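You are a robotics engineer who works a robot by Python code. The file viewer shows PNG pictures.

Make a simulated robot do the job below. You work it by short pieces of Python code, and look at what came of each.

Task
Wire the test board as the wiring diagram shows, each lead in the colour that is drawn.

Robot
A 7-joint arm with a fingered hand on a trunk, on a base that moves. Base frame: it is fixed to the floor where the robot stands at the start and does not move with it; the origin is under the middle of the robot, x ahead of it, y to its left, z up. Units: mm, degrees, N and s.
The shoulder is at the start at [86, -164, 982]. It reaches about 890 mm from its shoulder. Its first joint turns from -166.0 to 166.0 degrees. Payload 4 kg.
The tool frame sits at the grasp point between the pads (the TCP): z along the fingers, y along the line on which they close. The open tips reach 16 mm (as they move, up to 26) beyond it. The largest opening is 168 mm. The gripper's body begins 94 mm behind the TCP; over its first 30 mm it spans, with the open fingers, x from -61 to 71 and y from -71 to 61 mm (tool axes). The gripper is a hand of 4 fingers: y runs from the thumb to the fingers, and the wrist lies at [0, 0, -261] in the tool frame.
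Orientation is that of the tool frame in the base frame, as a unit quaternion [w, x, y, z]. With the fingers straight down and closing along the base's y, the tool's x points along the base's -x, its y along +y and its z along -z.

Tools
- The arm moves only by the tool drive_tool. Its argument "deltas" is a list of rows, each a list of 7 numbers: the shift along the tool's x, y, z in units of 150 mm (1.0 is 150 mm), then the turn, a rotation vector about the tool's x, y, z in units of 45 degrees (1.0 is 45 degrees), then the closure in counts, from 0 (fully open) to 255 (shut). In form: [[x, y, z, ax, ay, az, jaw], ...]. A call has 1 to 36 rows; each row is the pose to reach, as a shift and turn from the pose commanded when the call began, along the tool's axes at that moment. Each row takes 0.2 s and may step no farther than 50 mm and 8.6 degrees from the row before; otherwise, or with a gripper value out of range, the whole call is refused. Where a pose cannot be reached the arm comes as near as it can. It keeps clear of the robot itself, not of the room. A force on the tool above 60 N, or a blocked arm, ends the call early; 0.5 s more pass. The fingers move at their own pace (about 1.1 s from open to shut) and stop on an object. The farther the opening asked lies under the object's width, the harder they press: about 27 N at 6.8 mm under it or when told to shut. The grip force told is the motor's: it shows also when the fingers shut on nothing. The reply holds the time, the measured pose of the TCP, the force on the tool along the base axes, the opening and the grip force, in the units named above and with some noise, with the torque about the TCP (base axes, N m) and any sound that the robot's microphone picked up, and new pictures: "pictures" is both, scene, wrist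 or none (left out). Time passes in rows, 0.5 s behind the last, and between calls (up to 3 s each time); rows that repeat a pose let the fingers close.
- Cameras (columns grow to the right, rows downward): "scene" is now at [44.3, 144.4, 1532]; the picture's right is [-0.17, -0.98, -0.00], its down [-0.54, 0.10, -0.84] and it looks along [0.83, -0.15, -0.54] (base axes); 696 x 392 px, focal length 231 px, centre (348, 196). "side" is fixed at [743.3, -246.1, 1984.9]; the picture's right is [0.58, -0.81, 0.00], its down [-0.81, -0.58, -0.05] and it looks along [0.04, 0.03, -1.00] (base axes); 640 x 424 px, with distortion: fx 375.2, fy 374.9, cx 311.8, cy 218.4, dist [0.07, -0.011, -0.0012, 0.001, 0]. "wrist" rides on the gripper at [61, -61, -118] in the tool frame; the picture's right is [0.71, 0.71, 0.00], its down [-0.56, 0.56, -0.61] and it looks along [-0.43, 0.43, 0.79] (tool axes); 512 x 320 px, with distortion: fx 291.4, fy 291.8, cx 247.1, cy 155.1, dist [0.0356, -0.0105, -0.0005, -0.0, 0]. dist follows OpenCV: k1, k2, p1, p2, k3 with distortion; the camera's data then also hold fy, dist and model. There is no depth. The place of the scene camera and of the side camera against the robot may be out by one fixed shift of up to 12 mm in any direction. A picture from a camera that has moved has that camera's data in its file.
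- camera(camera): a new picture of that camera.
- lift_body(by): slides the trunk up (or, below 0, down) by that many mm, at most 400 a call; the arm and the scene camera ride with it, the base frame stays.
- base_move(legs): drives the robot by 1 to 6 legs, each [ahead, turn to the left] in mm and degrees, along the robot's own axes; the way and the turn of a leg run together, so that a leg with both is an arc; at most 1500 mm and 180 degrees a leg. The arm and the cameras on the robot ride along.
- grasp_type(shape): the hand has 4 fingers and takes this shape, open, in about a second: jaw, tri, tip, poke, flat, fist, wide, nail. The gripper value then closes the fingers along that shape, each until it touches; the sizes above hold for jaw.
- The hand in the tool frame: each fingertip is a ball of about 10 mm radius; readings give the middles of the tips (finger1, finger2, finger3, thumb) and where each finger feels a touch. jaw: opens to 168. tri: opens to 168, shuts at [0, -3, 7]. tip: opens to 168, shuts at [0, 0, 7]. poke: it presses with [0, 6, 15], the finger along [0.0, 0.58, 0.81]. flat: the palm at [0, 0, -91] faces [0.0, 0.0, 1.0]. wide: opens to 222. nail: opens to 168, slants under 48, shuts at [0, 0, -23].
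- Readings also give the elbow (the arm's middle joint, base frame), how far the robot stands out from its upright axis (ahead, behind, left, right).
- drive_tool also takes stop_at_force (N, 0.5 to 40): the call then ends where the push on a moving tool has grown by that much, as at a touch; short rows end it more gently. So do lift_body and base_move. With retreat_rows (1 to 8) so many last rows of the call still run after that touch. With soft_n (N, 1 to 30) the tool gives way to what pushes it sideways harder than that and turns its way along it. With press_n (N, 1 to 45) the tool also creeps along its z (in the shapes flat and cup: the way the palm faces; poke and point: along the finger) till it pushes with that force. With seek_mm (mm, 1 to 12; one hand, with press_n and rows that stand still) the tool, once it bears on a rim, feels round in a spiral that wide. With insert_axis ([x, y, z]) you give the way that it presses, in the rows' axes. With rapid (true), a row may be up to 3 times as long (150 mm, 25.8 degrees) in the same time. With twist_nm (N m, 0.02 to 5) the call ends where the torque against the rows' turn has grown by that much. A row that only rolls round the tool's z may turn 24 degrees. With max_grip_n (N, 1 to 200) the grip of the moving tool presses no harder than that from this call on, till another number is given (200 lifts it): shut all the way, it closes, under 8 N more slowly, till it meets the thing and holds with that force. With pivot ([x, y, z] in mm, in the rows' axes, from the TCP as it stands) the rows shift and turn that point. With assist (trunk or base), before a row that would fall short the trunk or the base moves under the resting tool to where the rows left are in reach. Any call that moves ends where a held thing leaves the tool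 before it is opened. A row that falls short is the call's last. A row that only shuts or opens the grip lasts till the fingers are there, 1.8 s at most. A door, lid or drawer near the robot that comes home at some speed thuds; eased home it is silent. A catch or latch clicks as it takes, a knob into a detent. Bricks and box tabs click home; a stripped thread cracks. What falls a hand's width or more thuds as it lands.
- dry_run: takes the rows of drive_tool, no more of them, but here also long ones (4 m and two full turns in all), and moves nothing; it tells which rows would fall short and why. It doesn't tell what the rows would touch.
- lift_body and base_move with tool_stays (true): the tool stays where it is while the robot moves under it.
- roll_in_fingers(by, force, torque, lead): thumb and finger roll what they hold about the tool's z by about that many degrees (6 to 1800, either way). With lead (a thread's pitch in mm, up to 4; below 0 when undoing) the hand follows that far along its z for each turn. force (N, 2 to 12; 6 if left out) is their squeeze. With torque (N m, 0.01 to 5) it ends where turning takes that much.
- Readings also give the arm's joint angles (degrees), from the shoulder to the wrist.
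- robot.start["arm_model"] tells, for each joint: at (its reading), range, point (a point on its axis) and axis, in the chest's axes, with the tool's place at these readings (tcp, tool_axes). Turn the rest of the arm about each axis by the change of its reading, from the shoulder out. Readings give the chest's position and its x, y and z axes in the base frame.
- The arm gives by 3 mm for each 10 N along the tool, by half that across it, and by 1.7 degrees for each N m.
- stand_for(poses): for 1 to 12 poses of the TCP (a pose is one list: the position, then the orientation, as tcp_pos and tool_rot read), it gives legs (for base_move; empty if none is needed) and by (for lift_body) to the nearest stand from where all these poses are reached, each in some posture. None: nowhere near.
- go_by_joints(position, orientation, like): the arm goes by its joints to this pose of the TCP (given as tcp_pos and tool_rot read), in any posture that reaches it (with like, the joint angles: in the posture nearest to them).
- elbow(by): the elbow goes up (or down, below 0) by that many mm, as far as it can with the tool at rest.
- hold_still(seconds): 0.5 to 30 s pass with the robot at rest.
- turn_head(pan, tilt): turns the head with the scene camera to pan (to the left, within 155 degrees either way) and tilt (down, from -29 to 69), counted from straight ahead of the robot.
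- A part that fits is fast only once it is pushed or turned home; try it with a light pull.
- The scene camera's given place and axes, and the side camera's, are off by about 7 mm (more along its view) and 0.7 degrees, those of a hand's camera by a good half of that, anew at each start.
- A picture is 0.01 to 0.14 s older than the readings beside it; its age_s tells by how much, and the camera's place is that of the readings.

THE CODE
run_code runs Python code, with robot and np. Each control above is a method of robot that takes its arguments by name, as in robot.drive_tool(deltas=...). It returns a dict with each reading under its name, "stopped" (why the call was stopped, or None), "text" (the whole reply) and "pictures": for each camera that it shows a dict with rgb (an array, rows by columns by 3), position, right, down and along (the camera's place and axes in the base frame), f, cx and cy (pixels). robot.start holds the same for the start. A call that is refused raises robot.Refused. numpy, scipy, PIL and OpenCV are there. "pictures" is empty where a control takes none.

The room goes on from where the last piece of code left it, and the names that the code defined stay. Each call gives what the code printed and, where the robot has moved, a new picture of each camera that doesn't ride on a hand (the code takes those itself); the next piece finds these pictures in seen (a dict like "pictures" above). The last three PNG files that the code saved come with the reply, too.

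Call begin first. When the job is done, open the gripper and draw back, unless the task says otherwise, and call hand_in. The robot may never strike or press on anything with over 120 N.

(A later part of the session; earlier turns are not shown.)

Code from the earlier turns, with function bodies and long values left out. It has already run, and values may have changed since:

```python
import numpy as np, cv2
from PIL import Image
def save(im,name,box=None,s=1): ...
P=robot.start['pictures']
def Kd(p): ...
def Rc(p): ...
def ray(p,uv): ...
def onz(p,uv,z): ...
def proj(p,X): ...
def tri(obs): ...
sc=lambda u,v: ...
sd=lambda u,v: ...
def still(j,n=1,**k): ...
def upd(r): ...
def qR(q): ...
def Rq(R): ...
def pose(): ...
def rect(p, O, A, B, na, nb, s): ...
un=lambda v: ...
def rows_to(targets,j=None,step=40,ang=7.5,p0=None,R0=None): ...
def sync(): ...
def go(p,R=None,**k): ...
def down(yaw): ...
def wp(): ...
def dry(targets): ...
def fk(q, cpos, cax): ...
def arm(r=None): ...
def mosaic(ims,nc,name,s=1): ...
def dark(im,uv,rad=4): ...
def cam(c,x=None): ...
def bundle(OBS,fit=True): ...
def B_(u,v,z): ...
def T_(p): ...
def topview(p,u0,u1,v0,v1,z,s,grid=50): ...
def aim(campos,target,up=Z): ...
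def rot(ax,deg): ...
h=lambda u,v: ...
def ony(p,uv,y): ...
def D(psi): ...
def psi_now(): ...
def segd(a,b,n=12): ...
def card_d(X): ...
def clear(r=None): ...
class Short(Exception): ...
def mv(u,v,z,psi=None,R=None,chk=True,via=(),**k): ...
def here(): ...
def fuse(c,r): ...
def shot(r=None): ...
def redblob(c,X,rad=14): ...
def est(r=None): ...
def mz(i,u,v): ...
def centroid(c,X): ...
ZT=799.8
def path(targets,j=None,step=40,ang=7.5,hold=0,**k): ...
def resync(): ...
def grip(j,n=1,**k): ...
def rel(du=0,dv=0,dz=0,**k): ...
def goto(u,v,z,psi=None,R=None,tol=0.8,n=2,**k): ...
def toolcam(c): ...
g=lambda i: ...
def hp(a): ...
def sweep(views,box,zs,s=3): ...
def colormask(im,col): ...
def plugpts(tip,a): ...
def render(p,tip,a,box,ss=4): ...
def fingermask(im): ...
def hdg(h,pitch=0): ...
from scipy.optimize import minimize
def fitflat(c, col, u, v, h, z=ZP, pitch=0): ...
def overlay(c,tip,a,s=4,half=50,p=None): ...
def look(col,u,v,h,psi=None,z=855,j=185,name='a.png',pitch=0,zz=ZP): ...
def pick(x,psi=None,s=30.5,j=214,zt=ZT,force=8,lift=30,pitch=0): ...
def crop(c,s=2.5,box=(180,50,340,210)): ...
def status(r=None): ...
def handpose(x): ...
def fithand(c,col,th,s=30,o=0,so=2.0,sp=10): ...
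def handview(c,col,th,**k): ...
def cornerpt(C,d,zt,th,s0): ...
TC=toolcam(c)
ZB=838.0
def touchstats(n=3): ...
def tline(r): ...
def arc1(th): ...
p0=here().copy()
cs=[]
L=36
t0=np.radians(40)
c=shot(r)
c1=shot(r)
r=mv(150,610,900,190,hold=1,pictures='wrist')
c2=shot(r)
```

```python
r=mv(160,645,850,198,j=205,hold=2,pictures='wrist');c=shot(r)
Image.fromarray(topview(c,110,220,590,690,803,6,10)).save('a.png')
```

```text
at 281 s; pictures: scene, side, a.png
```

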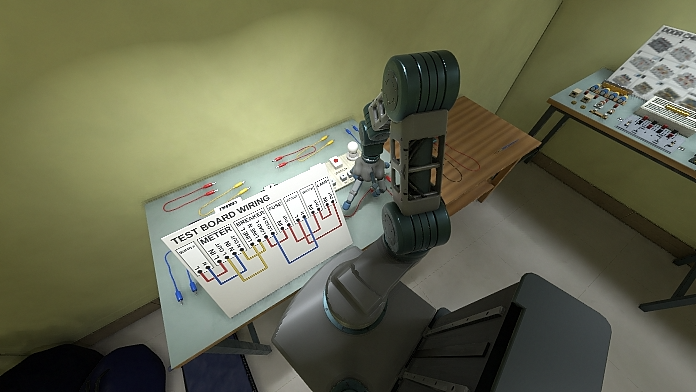

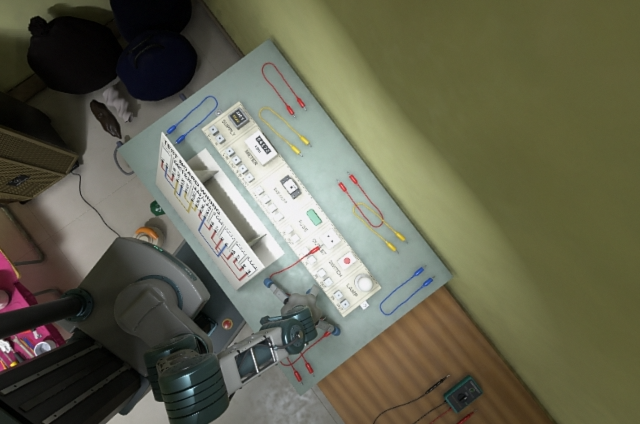

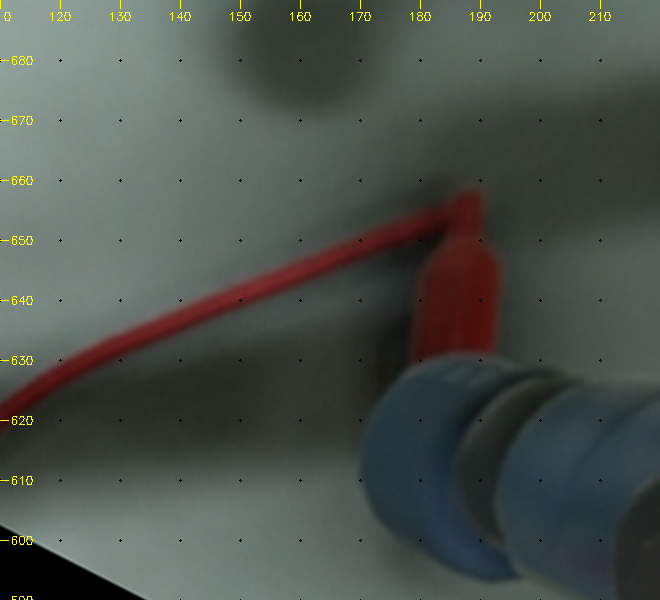

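```python
goto(163,646,828,201,j=225,step=10,hold=1)
r=mv(163,646,812,chk=False,step=3,stop_at_force=3);status()
r=grip(255,6,max_grip_n=200,press_n=3,pictures='wrist');status();c1=shot(r)
resync()
try:
    r=rel(dz=20,step=4,pictures='wrist')
except Short as e: print(e)
status();c2=shot()
mosaic([crop(c,2.5,(150,40,370,240)) for c in (c1,c2)],2,'a.png')
```

```text
stopped: stopped in row 6: the force on the tool changed by as much as was asked; the commanded pose now lies on the ro | at [163.2 645.9 817.4] F [ 0.4 -0.2  1.5]
at [163.2 645.9 817.4] gap 20.6 grip 0.1 F [ 0.4 -0.2  1.5] tips [[123, 0, -12], [0, 20, 6], [-124, -1, -13], [1, -18, 6]] touch [None, None, None, [-0.7, -19.9, 17.4]] 
at [162.7 646.  819.1] gap 0.2 grip 26.5 F [-0.  -0.2  4.3] tips [[114, 0, -4], [0, 8, 8], [-114, 0, -5], [0, -4, 8]] touch None 
at [161.6 647.5 838.6] gap 0.2 grip 27.5 F [ 0.2  0.9 -0.4] tips [[97, 1, 5], [0, 8, 8], [-97, 0, 5], [0, -4, 8]] touch None
at 288 s; pictures: scene, side, a.png
```

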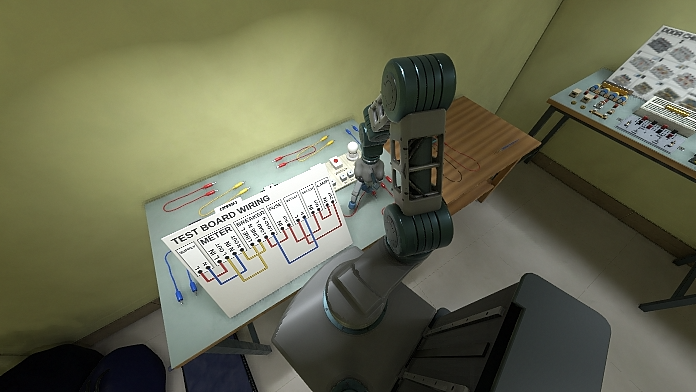

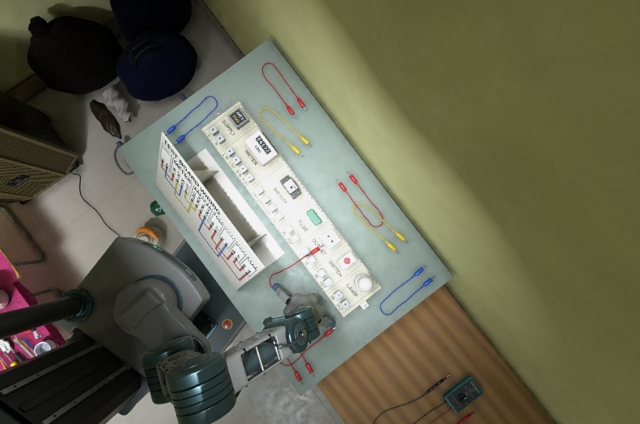

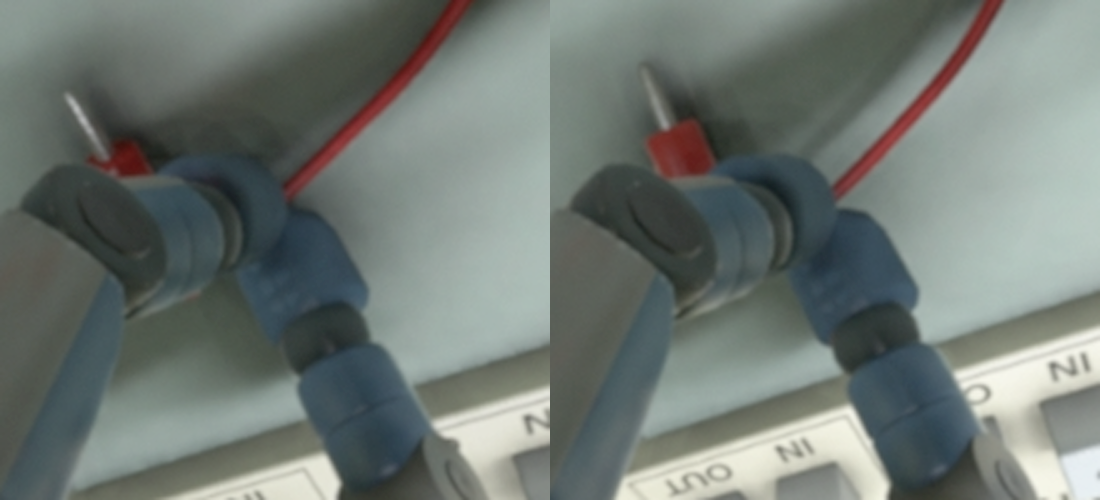

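```python
r=rel(dz=35,step=5,pictures='wrist');status();c1=shot(r)
r=rel(dz=35,step=5,pictures='wrist');status();c2=shot(r)
r=mv(140,690,915,170,step=8,ang=4,pictures='wrist');c3=shot(r)
r=upd(robot.hold_still(seconds=1.3));c4=shot()
mosaic([crop(c,2,(110,40,370,240)) for c in (c1,c2,c3,c4)],2,'a.png')
```

```text
at [162.7 647.2 874.2] gap 0.2 grip 27.4 F [-0.2  0.9 -1.1] tips [[97, 1, 5], [0, 8, 8], [-97, 0, 5], [0, -4, 8]] touch None 
at [162.8 646.5 909.1] gap 0.2 grip 27.1 F [-0.2  0.2 -0.3] tips [[97, 1, 5], [0, 8, 8], [-97, 0, 5], [0, -4, 8]] touch None
at 295 s; pictures: scene, side, a.png
```

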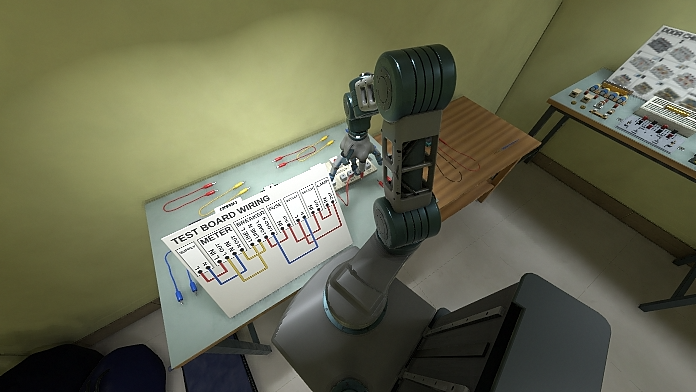

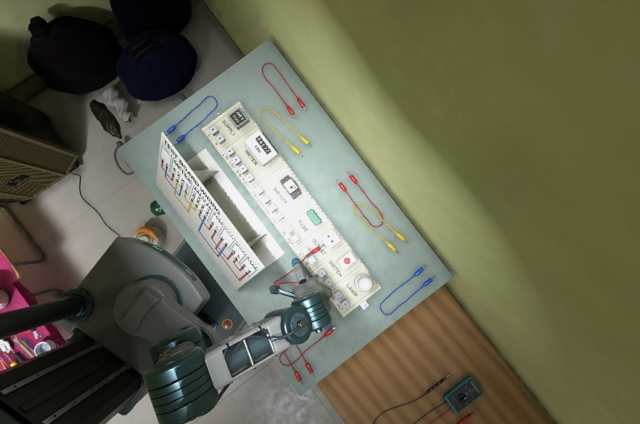

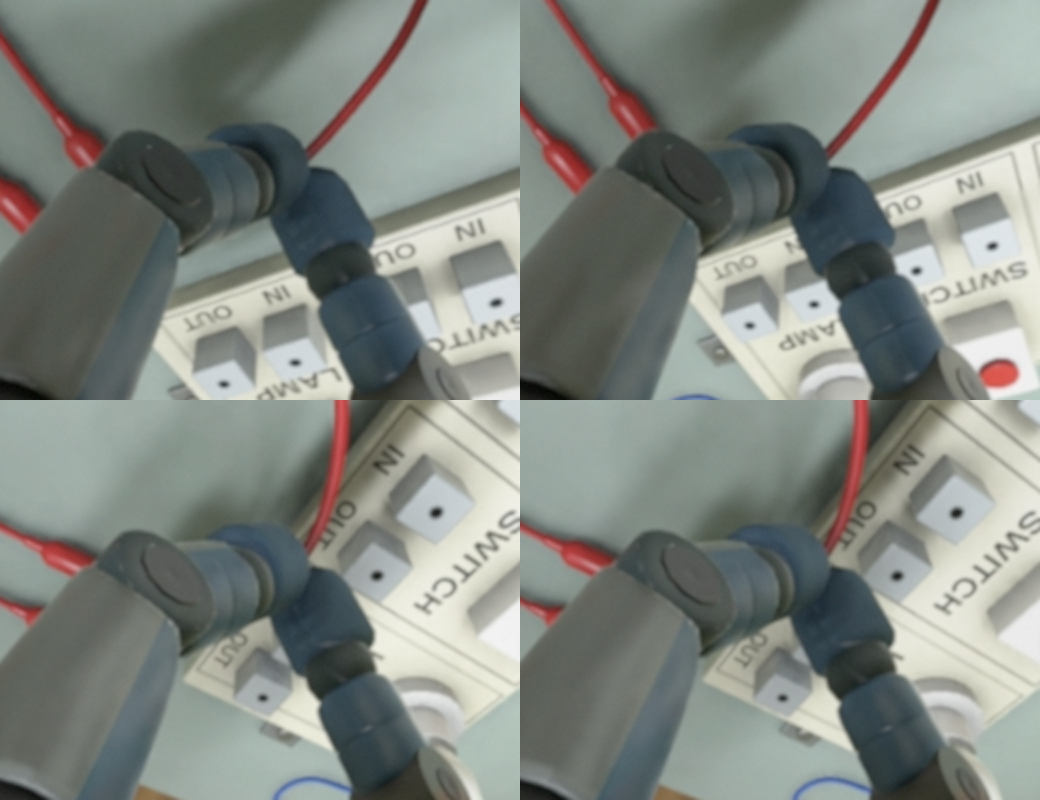

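```python
mv(185,650,890,195,step=8,ang=4)
path([(B_(185,650,872),None),(B_(175,647,855),None),(B_(160,643,835),None),(B_(150,640,822),None)],step=4)
grip(200,3);rel(dz=30);resync()
mv(170,650,925,195);mv(170,650,925,105);mv(170,650,925,15)
r=mv(160,645,865,15,j=190,hold=2,pictures='wrist');c=shot(r)
Image.fromarray(topview(c,90,260,580,710,803,5,10)).save('a.png')
```

```text
at 312 s; pictures: scene, side, a.png
```

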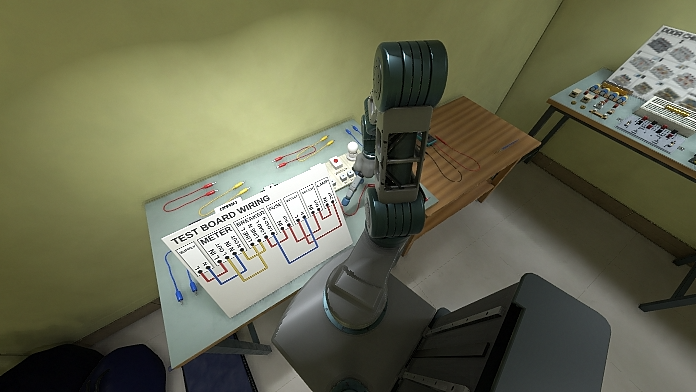

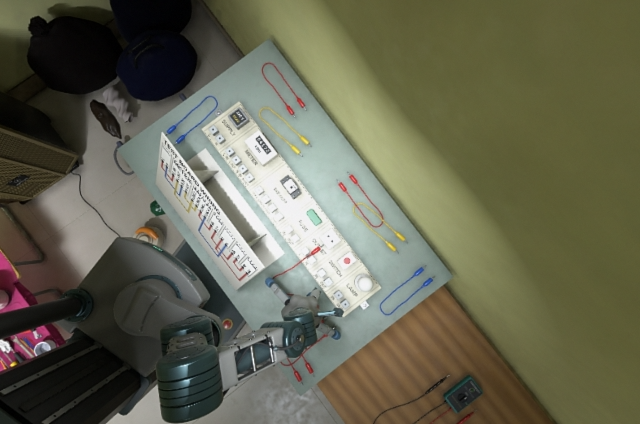

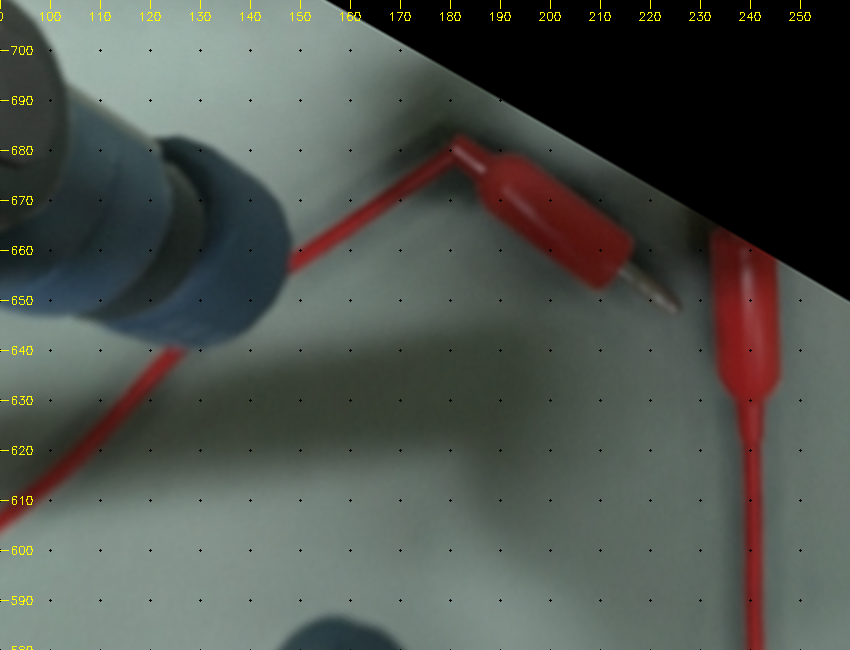

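```python
def pinchcable(u,v,psi,zt=ZT,j=225,lift=(30,35,30)):
    goto(u,v,zt+28,psi,j=j,step=10,hold=1)
    r=mv(u,v,zt+12,chk=False,step=3,stop_at_force=3)
    if est()[2]>zt+22: status();raise Short('early')
    r=grip(255,5,max_grip_n=200,press_n=3);status()
    resync()
    for dz in lift: r=rel(dz=dz,step=6,pictures='wrist')
    resync();status();return shot(r)
c1=pinchcable(163,667.7,24)
r=upd(robot.hold_still(seconds=1.3));c2=shot()
r=upd(robot.hold_still(seconds=0.6));c3=shot()
mosaic([crop(c,3,(200,20,350,170)) for c in (c1,c2,c3)],3,'a.png')
```

```text
stopped: stopped in row 6: the force on the tool changed by as much as was asked; the commanded pose now lies on the ro | at [163.3 666.6 818. ] F [-0.3  0.1  0.3]
at [163.5 666.9 819. ] gap 0.0 grip 27.6 F [-0.1 -0.1  4.5] tips [[110, 0, -2], [0, 8, 8], [-111, 0, -3], [1, -5, 7]] touch None 
at [164.2 667.6 913.1] gap 0.0 grip 27.3 F [ 0.3 -0.1 -0.4] tips [[96, 0, 5], [0, 8, 8], [-98, 0, 5], [1, -5, 7]] touch None
at 324 s; pictures: scene, side, a.png
```

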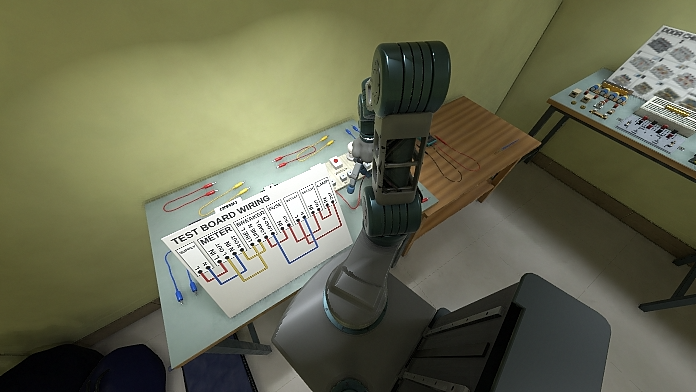

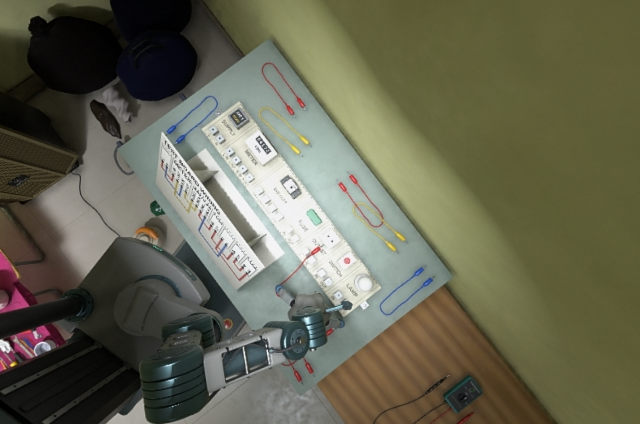

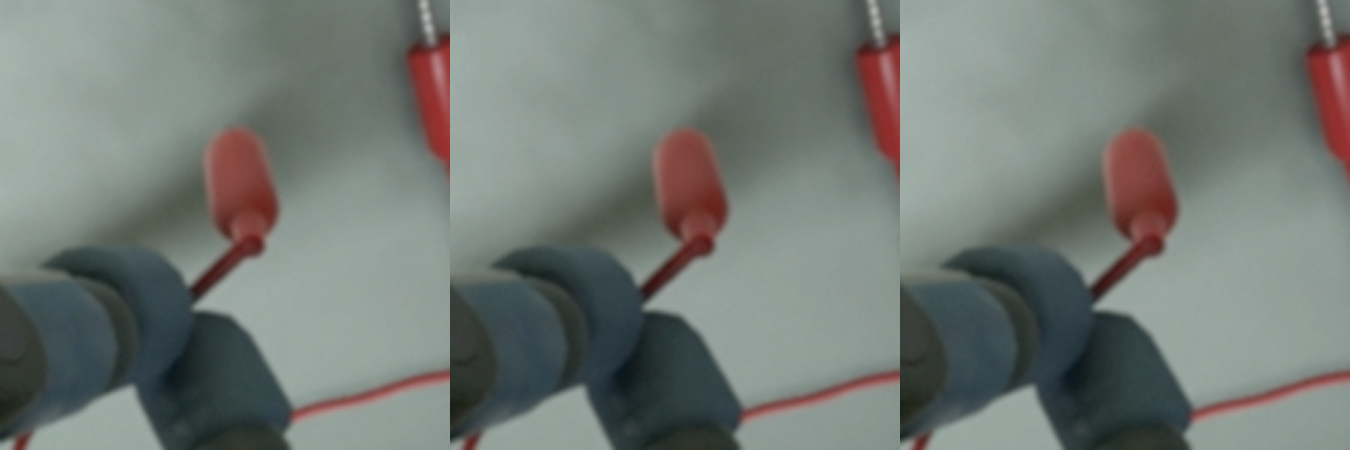

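```python
def fitvert(c,col,t0,sz=4.,free=False,a0=None):
    # pin tip in tool frame of a plug hanging along gravity
    g=c['tR'].T@np.array([0,0,-1.]) if a0 is None else a0
    uv=proj(TC,np.array(t0)-30*g)[0].astype(int);box=(max(0,uv[0]-50),max(0,uv[1]-50),min(512,uv[0]+50),min(320,uv[1]+50))
    M=colormask(c['rgb'],col)[box[1]:box[3],box[0]:box[2]]
    def f(x):
        m=render(TC,x[:3],g,box);return ((M-m)**2).sum()/10+((x[2]-t0[2])/sz)**2*.5
    best=None
    for d in ([0,0,0],[6,0,0],[-6,0,0],[0,6,0],[0,-6,0]):
        x0=np.array(t0,float)+d
        r=minimize(f,x0,method='Nelder-Mead',options=dict(initial_simplex=x0+np.vstack([np.zeros(3),np.diag([3,3,3])]),xatol=.1,fatol=.02))
        if best is None or r.fun<best.fun:best=r
    return best.x,g
def colormask(im,col):
    f=im.astype(np.float32)+6;R,G,Bc=f[...,0],f[...,1],f[...,2];s=R+G+Bc
    if col=='red': m=((R-G)/s+0.01)/0.17
    elif col=='yellow': m=(np.minimum(R,G+25)-Bc)/s;m=(m-0.06)/0.14
    else: m=((Bc-G)/s-0.05)/0.14
    return np.clip(m,0,1)
tip,g=fitvert(c3,'red',[22,0,73],sz=20);print(tip)
tip,g=fitvert(c3,'red',[22,0,73]);print(tip)
HOLE={}
for k,u in zip(range(1,19),[-440,-406,-356,-322,-288,-254,-204,-170,-136,-102,-51.7,-17.7,32.3,66.3,116.3,150.3,200.3,234.3]): HOLE[k]=np.array([u,746.2+0.0122*u,ZB])
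def tcp_for(tipw,tip,R): return T_(B_(*tipw)-R@tip)
p=tcp_for(HOLE[17]+[0,0,12],tip,D(20));print(p)
mv(*(here()+[0,0,15]),20);r=goto(*p,20,step=8,hold=3,pictures='wrist');c=shot(r)
tip,g=fitvert(c,'red',tip);print(tip)
ov=overlay(c,tip,g,5,45,TC)
Image.fromarray(np.hstack([overlay(c3,tip,g,5,45,TC),ov,crop(c,3,(200,10,350,160))])).save('a.png')
```

```text
[22.7  1.7 71.6]
[22.6  2.  72.3]
[178.4 742.8 922.3]
[22.3  1.5 73.1]
at 327 s; pictures: scene, side, a.png
```

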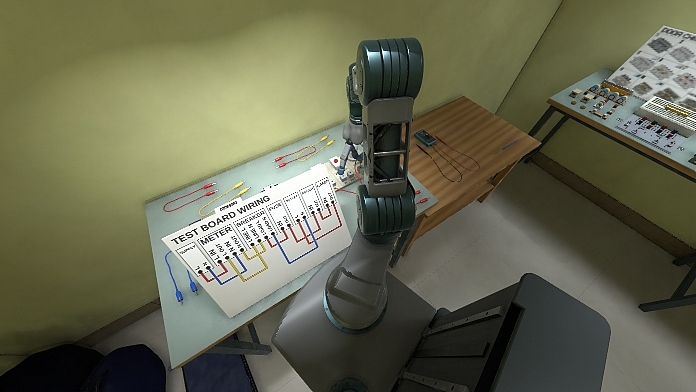

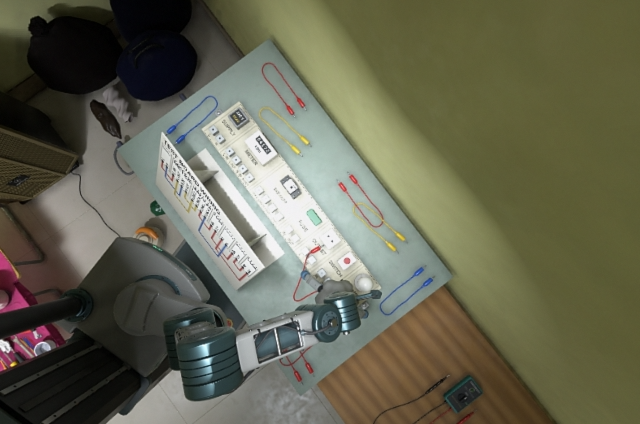

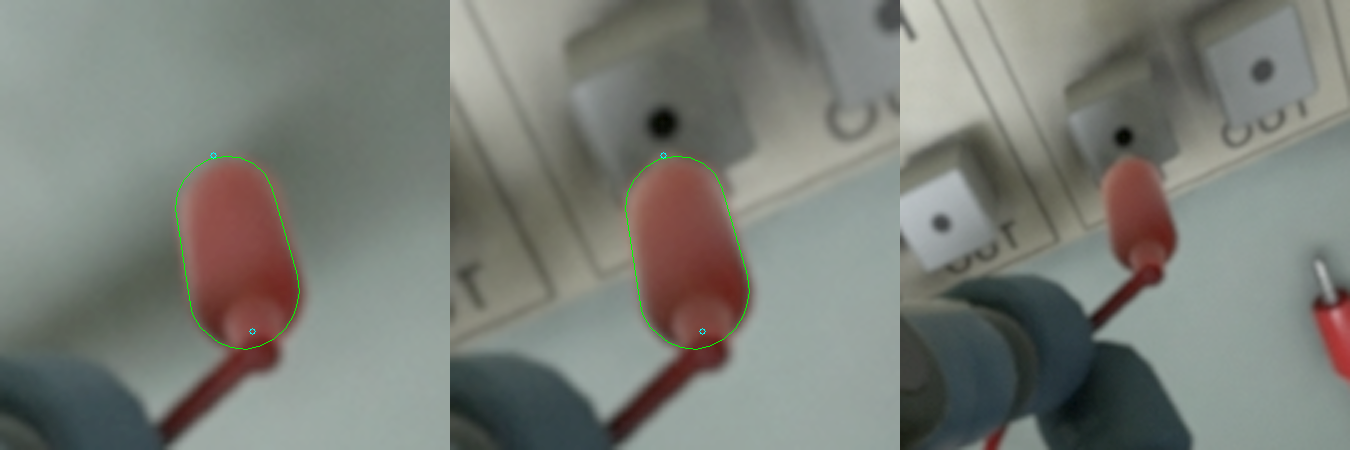

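```python
hw=T_(onz(c,dark(c['rgb'],proj(c,B_(*HOLE[17]))[0],5),ZB));tw=T_(c['tp']+c['tR']@tip);print(hw,tw)
rel(du=hw[0]-tw[0],dv=hw[1]-tw[1],dz=-6,step=2)
cs=[]
for dz in [-4,-4,-4,-4,-4,-4]:
    r=rel(dz=dz,step=1.5,hold=1,pictures='wrist');c=shot(r);cs.append(overlay(c,tip,g,4,45,TC));print(est(),T_(c['tp']+c['tR']@tip),T_(r['force']),r.get('sound'))
mosaic(cs,3,'a.png')
```

```text
[200.4 749.4 838. ] [199.6 749.7 850. ]
[178.9 742.6 913.1] [200.2 749.2 840.3] [-0.2  0.4 -0.4] None
[178.2 742.4 908.8] [199.9 748.4 835.7] [0.2 1.  0.6] None
[178.9 742.2 905.5] [200.5 748.8 832.4] [-0.  -0.2  0.1] None
[179.8 742.1 900.7] [201.  748.8 827.6] [-0.7 -0.6 -0.1] None
[178.8 743.  898.1] [200.2 749.3 825.1] [ 1.1  0.5 -0.3] None
[179.7 742.4 893.9] [201.3 748.7 820.4] [ 0.5 -0.2 -0.2] None
at 335 s; pictures: scene, side, a.png
```

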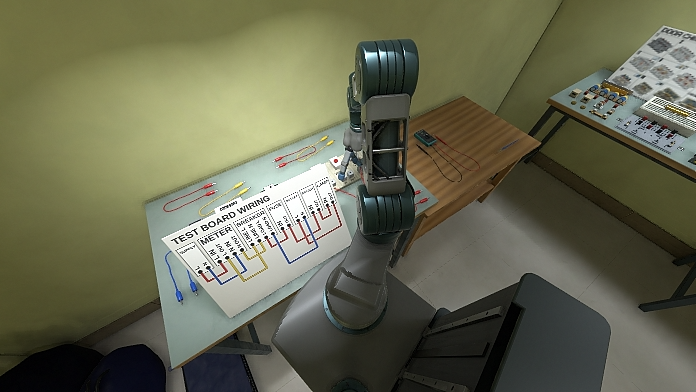

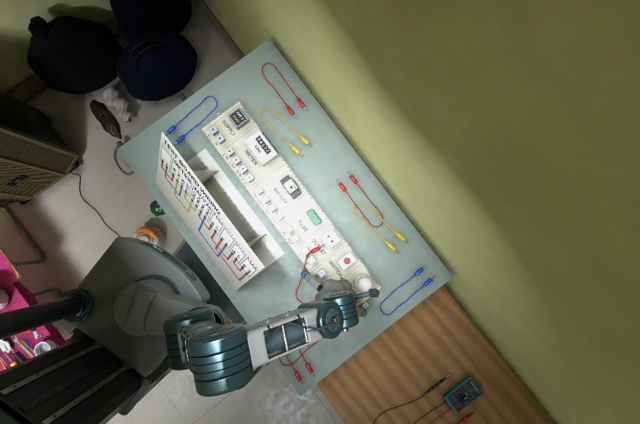

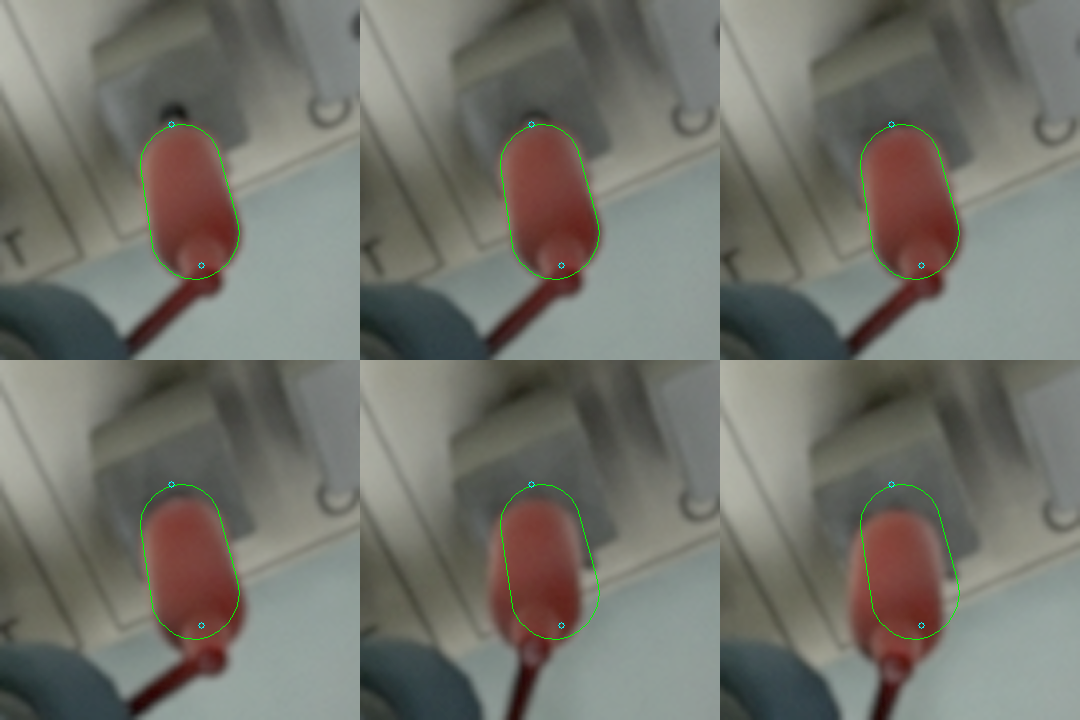

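```python
status();c=shot();save(c['rgb'],'a.png',(130,20,400,260),3.5)
```

```text
at [179.7 742.4 893.9] gap 0.0 grip 26.8 F [ 0.5 -0.2 -0.2] tips [[98, 1, 5], [0, 7, 7], [-97, 1, 5], [0, -5, 6]] touch None
at 335 s; pictures: a.png
```

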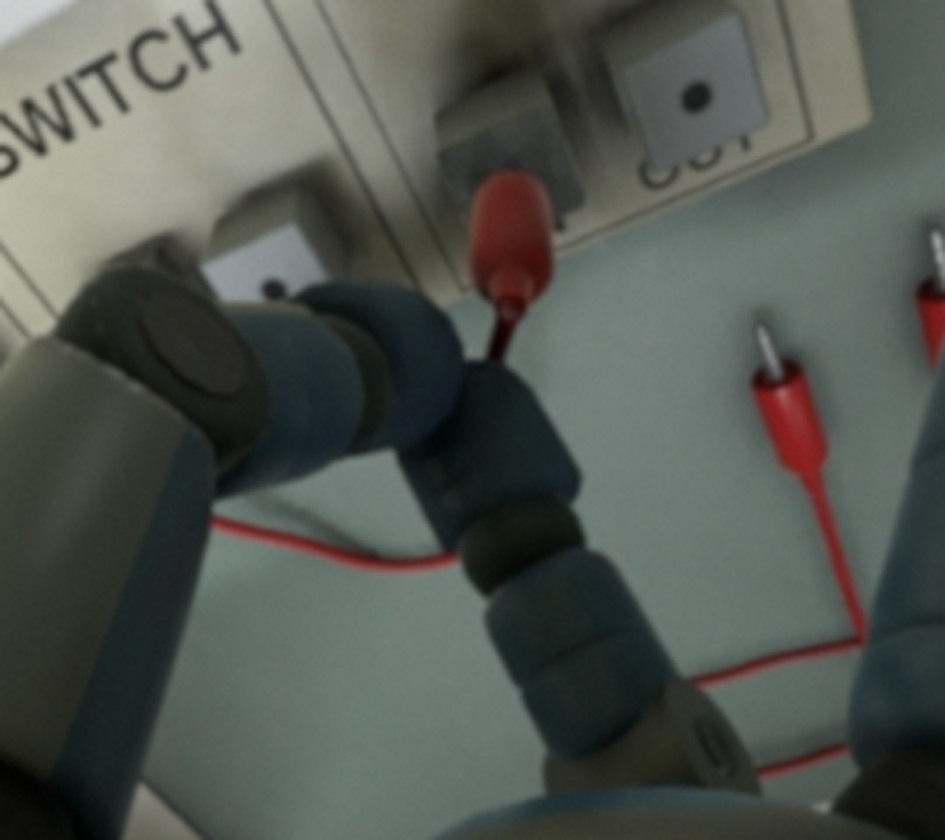

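```python
resync();rel(dz=25,step=8);grip(150,3)
r=mv(185,725,935,20,hold=1,pictures='wrist');c1=shot(r)
r=mv(200,760,935,130,hold=1,pictures='wrist');c2=shot(r)
r=mv(215,730,935,215,hold=1,pictures='wrist');c3=shot(r)
def fitstand(views,col,k,d0=6):
    h=HOLE[k]
    def pose_(x):
        a=un(B_(-x[0],-x[1],-57));return B_(h[0]+x[3],h[1]+x[4],h[2])+a*x[2],a
    data=[]
    for c in views:
        uv=proj(c,B_(*(h+[0,0,25])))[0].astype(int);box=(max(0,uv[0]-45),max(0,uv[1]-45),min(512,uv[0]+45),min(320,uv[1]+45))
        data.append((c,box,colormask(c['rgb'],col)[box[1]:box[3],box[0]:box[2]]))
    def f(x):
        t,a=pose_(x);return sum(((M-render(c,t,a,box))**2).sum() for c,box,M in data)/10+(x[3]**2+x[4]**2)*2
    x0=np.array([0,0,d0,0,0.])
    r=minimize(f,x0,method='Nelder-Mead',options=dict(initial_simplex=x0+np.vstack([np.zeros(5),np.diag([5,5,4,1,1])]),xatol=.1,fatol=.02))
    t,a=pose_(r.x);print('socket',k,'lean at top u,v; depth; shift',r.x)
    return r.x,t,a
x,t,a=fitstand([c1,c2,c3],'red',17)
mosaic([overlay(c,t,a,4,55) for c in (c1,c2,c3)],3,'a.png')
```

```text
socket 17 lean at top u,v; depth; shift [-2.8  4.8  4.1  0.1  0.2]
at 345 s; pictures: scene, side, a.png
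```

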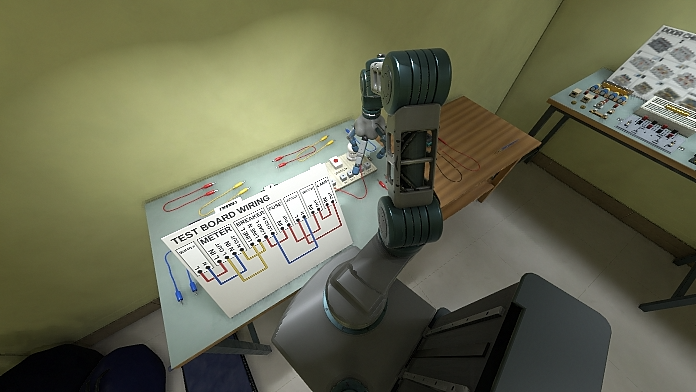

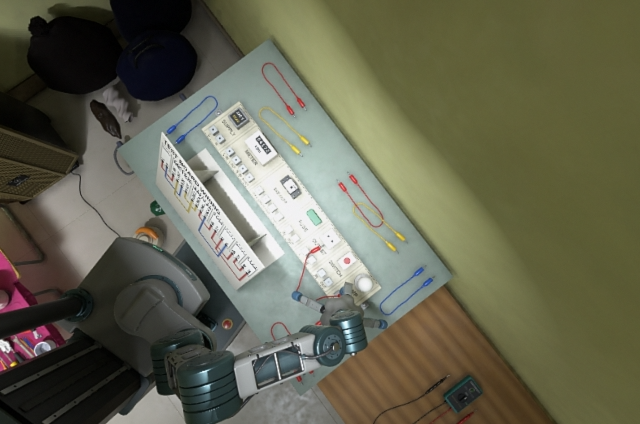

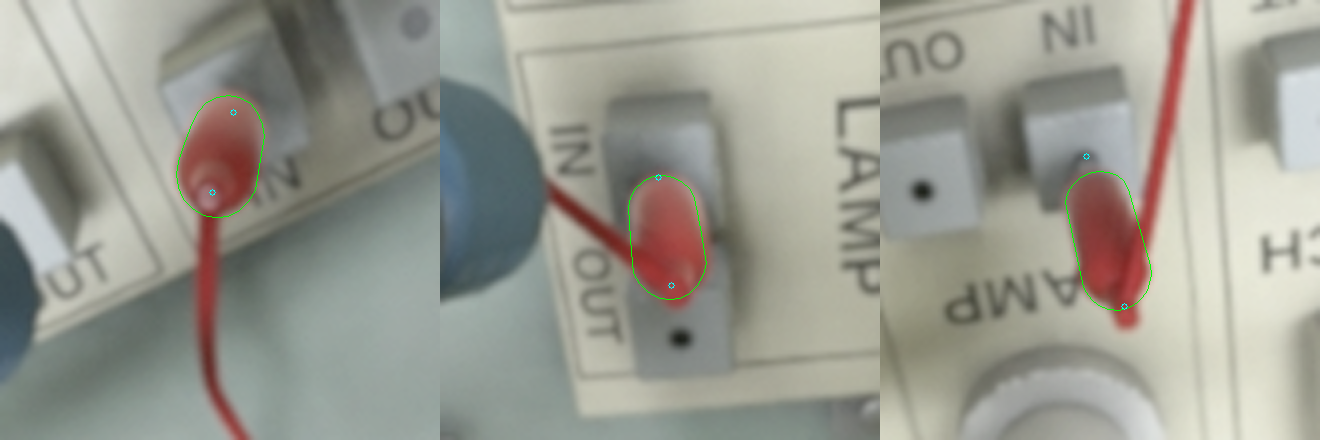

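```python
mv(200,749,935,120);mv(200,749,935,20,j=205)
h=HOLE[17];gp=T_(t-37*a);print(gp)
goto(gp[0],gp[1],905,20,step=12)
r=goto(gp[0],gp[1],gp[2]+5.8,step=5,stop_at_force=3,pictures='wrist');status();cs=[shot(r)]
r=grip(255,5,max_grip_n=15,pictures='wrist');status();cs.append(shot(r))
e=est();r=rel(du=h[0]-e[0],dv=h[1]-e[1],dz=-1,step=1.5,hold=2);status()
for i in range(9):
    r=rel(dz=-2,hold=2,pictures='wrist');F=T_(r['mean force']);print(est(),F,r['finger_gap'],r['grip_force'],tline(r),[l for l in r['text'].split('\n') if 'sound' in l or 'click' in l or 'hear' in l])
    if F[2]>16:break
cs.append(shot(r));mosaic([crop(c,2.5) for c in cs],3,'a.png')
```

```text
[198.8 751.6 870.7]
at [198.8 751.7 876.4] gap 32.3 grip 0.1 F [ 0.4 -0.7  0.5] tips [[126, 0, -13], [0, 26, 7], [-123, 0, -14], [0, -26, 7]] touch None 
at [198.8 751.2 876.1] gap 8.1 grip 15.3 F [ 0.2 -0.4  0.1] tips [[99, 0, 6], [0, 12, 6], [-100, 1, 4], [-1, -13, 6]] touch [None, [0.5, 5.4, 6.8], None, [0.5, -6.6, 5.5]] 
at [200.  749.3 876.7] gap 8.1 grip 15.1 F [-0.4  0.5  0.2] tips [[98, 0, 5], [0, 12, 6], [-99, 0, 5], [-1, -13, 6]] touch [None, [-0.1, 6.5, 6.8], None, [-0.1, -6.3, 5.9]] 
[201.  749.2 874. ] [-1.1  0.9  1.1] 8.3 14.6 ([0.2, 6.0, 6.2], [0.3, -6.2, 6.9], []) []
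[201.4 749.5 872.8] [-0.5  0.7  3.4] 8.3 14.9 ([0.0, 5.4, 7.7], [-0.1, -5.9, 5.6], []) []
[200.9 747.9 870.6] [-0.4  1.2  2.5] 8.2 14.4 ([0.1, 6.2, 5.3], [0.5, -6.6, 5.6], []) []
[200.1 748.7 869.3] [-0.3  0.8  3. ] 8.2 14.9 ([-0.3, 6.4, 6.9], [-0.5, -6.4, 5.9], []) []
[201.1 748.2 867.7] [0.1 0.6 5.5] 8.3 14.9 ([0.3, 6.4, 6.2], [-0.9, -6.6, 6.0], []) []
[201.5 749.  866.1] [-0.1 -0.3  8.1] 8.3 14.9 ([-0.8, 6.2, 7.3], [0.8, -6.0, 5.9], []) []
[203.4 749.  864.9] [-0.2  0.  10.2] 8.0 15.4 ([0.1, 6.1, 6.9], [-0.3, -5.6, 5.0], []) []
[202.5 749.4 863.5] [ 0.1 -0.1  8. ] 8.0 15.2 ([0.7, 6.1, 7.5], [-0.5, -5.7, 6.1], []) []
  !! err 5.3 0.2 at [202.8 748.7 862.1] F [-0.4  0.2  8.7]
[202.8 748.7 862.1] [-0.6  0.1  8.8] 8.0 14.7 ([0.0, 5.5, 7.1], [0.2, -6.7, 4.8], []) ['heard: snap']
at 366 s; pictures: scene, side, a.png
```

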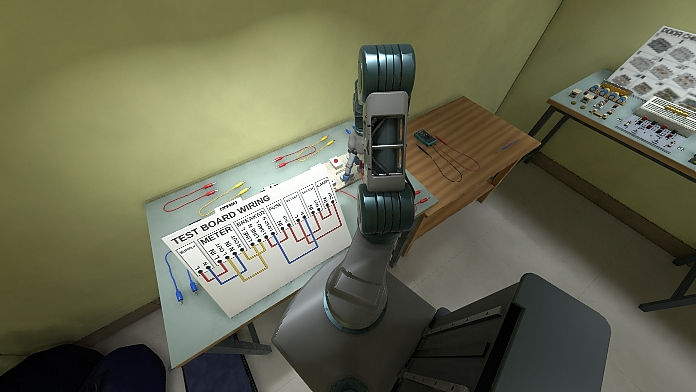

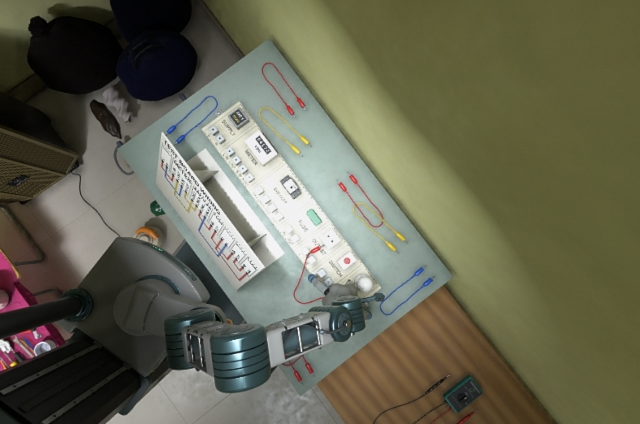

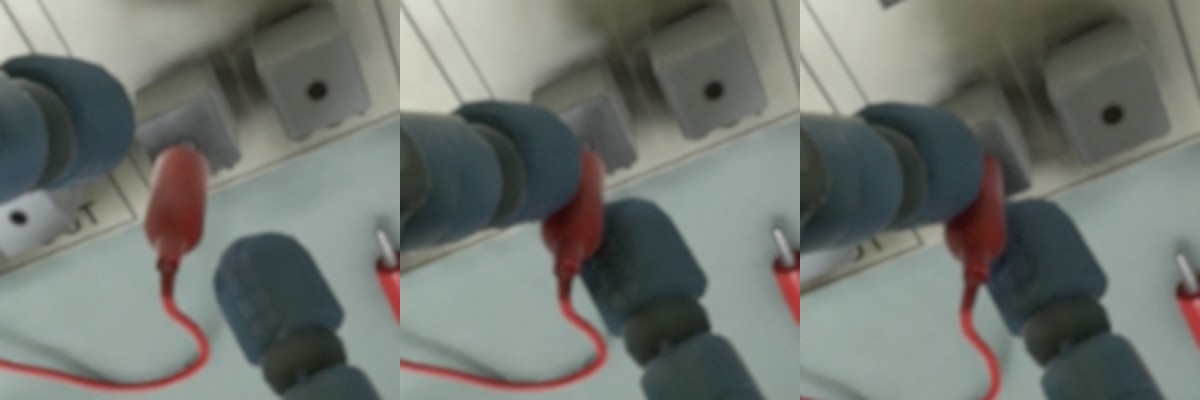

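```python
def heard(r): return [l for l in r['text'].split('\n') if l.startswith('heard')]
for i in range(2):
    r=rel(dz=-1.5,hold=2);print(est(),T_(r['mean force']),heard(r))
r=rel(dz=7,step=2,hold=2);print(est(),T_(r['mean force']),heard(r))
r=grip(205,3);rel(dz=45,step=8);resync()
r=mv(185,725,935,20,j=150,hold=1,pictures='wrist');c1=shot(r)
r=mv(200,760,935,130,hold=1,pictures='wrist');c2=shot(r)
r=mv(215,730,935,215,hold=1,pictures='wrist');c3=shot(r)
x,t,a=fitstand([c1,c2,c3],'red',17,15)
mosaic([overlay(c,t,a,4,55) for c in (c1,c2,c3)],3,'a.png')
r=mv(110,730,990,180,j=60,hold=1,pictures='wrist');c=shot(r);save(c['rgb'],'b.png',None,2)
```

```text
!! err 6.4 0.2 at [203.1 748.6 861.7] F [-0.1 -1.4 12.5]
[203.1 748.6 861.7] [ 0.2 -0.8 12.5] []
  !! err 7.4 0.2 at [202.6 749.6 861.5] F [-1.3 -3.3 15.2]
[202.6 749.6 861.5] [-1.3 -2.3 15.2] []
[201.9 748.3 861.9] [2.  1.3 0.1] []
socket 17 lean at top u,v; depth; shift [-0.5 -1.  15.3  0.2  0. ]
at 380 s; pictures: scene, side, a.png, b.png
```

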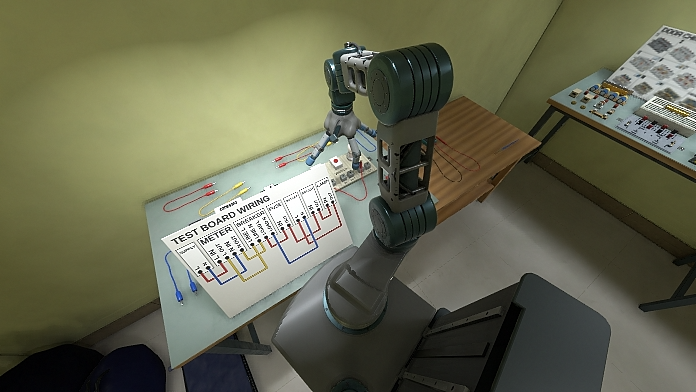

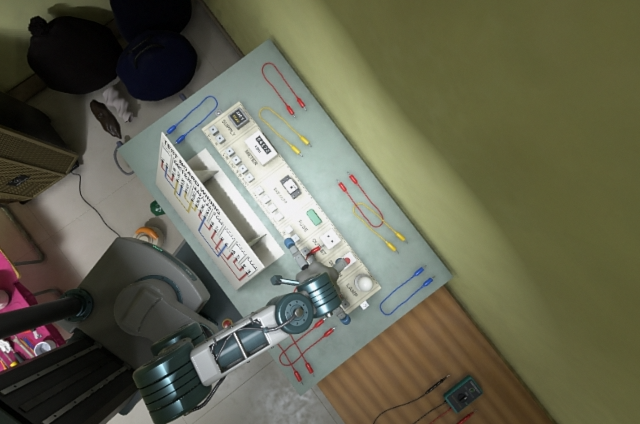

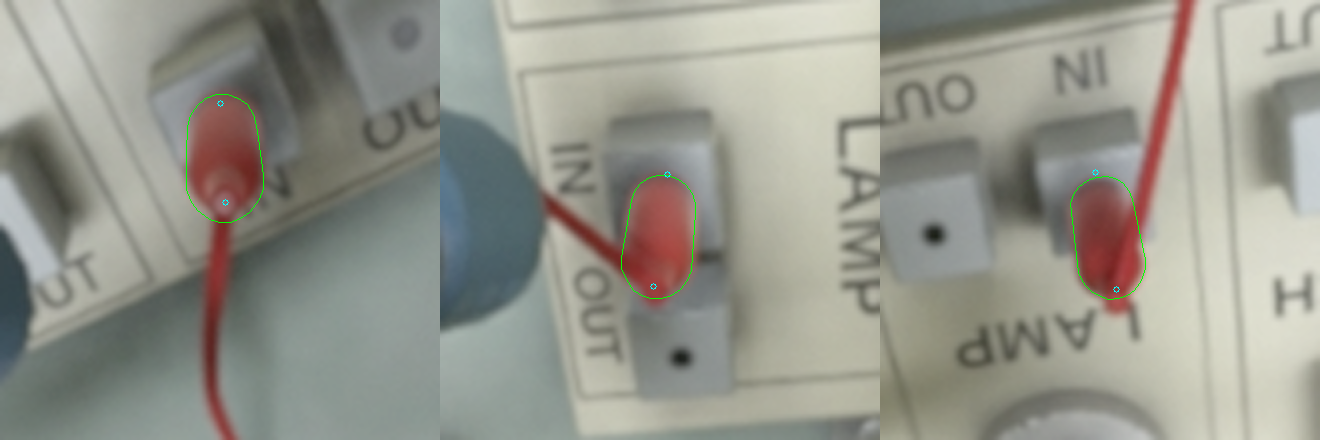

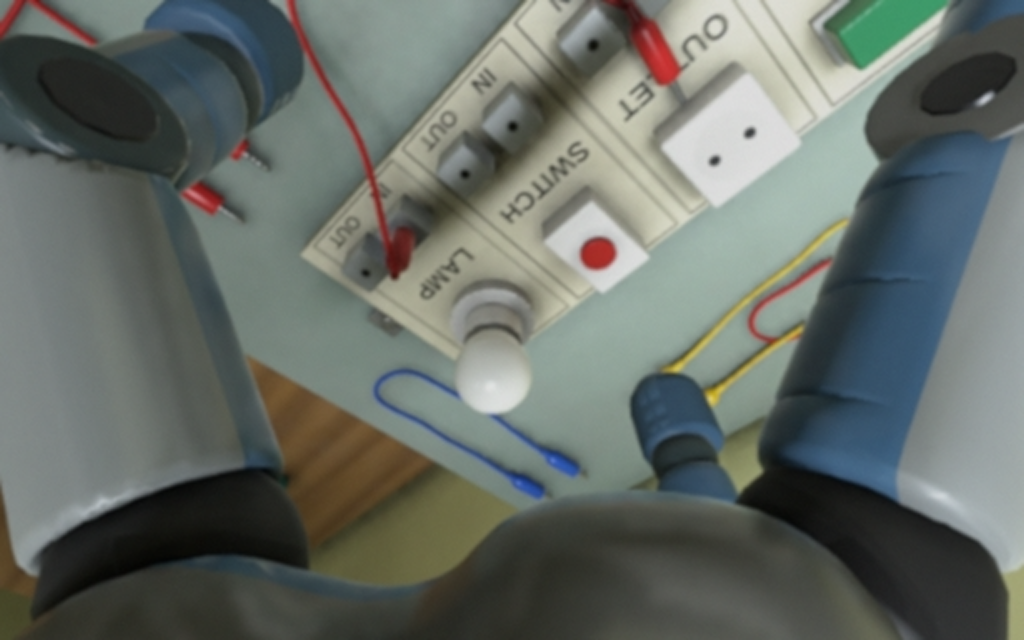

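```python
mv(110,680,990,100)
r=mv(100,660,990,90,j=40,hold=1,pictures='wrist');c1=shot(r)
r=mv(100,700,990,30,hold=1,pictures='wrist');c2=shot(r)
Image.fromarray(np.hstack([topview(c,-20,260,520,820,803,2.4,50) for c in (c1,c2)])).save('a.png')
```

```text
at 386 s; pictures: scene, side, a.png
```

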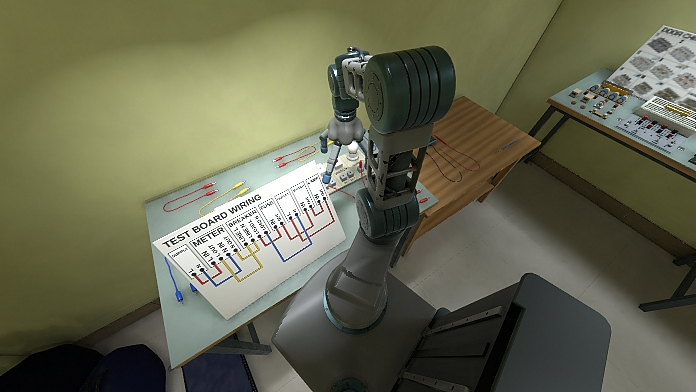

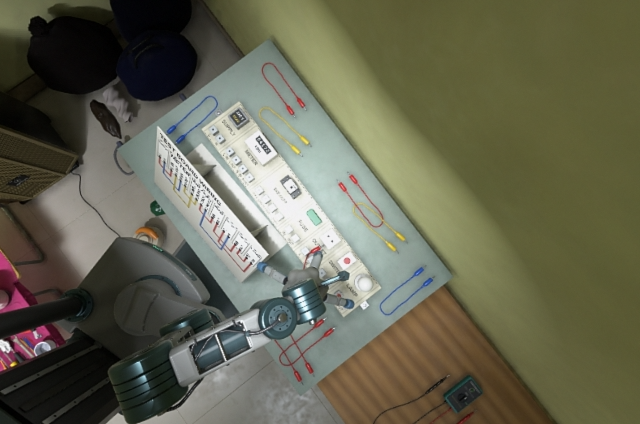

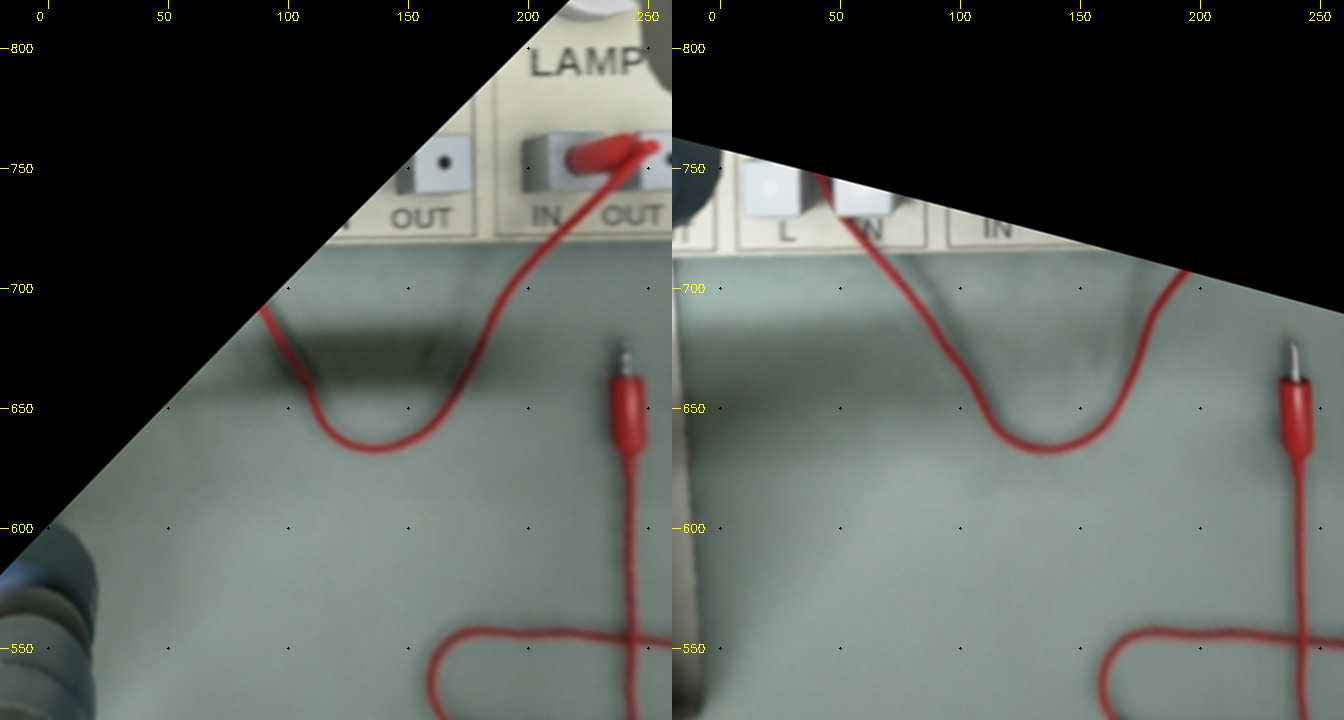

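```python
r=upd(robot.hold_still(seconds=1));status()
sd_=robot.camera(camera='side')['pictures']['side'];sc_=robot.camera(camera='scene')['pictures']['scene']
Image.fromarray(np.hstack([cv2.resize(p['rgb'][110:320,140:350],None,fx=3.2,fy=3.2,interpolation=cv2.INTER_CUBIC) for p in (P['side'],sd_)])).save('a.png')
save(sc_['rgb'],'b.png',(130,130,400,340),4)
```

```text
at [101.6 700.3 990.7] gap 140.3 grip 0.1 F [ 0.7 -0.8  0.1] tips [[124, 0, -12], [1, 80, 7], [-124, 0, -13], [-1, -79, 6]] touch [None, None, [-133.1, -5.0, -12.4], None]
at 387 s; pictures: scene, side, a.png, b.png
```

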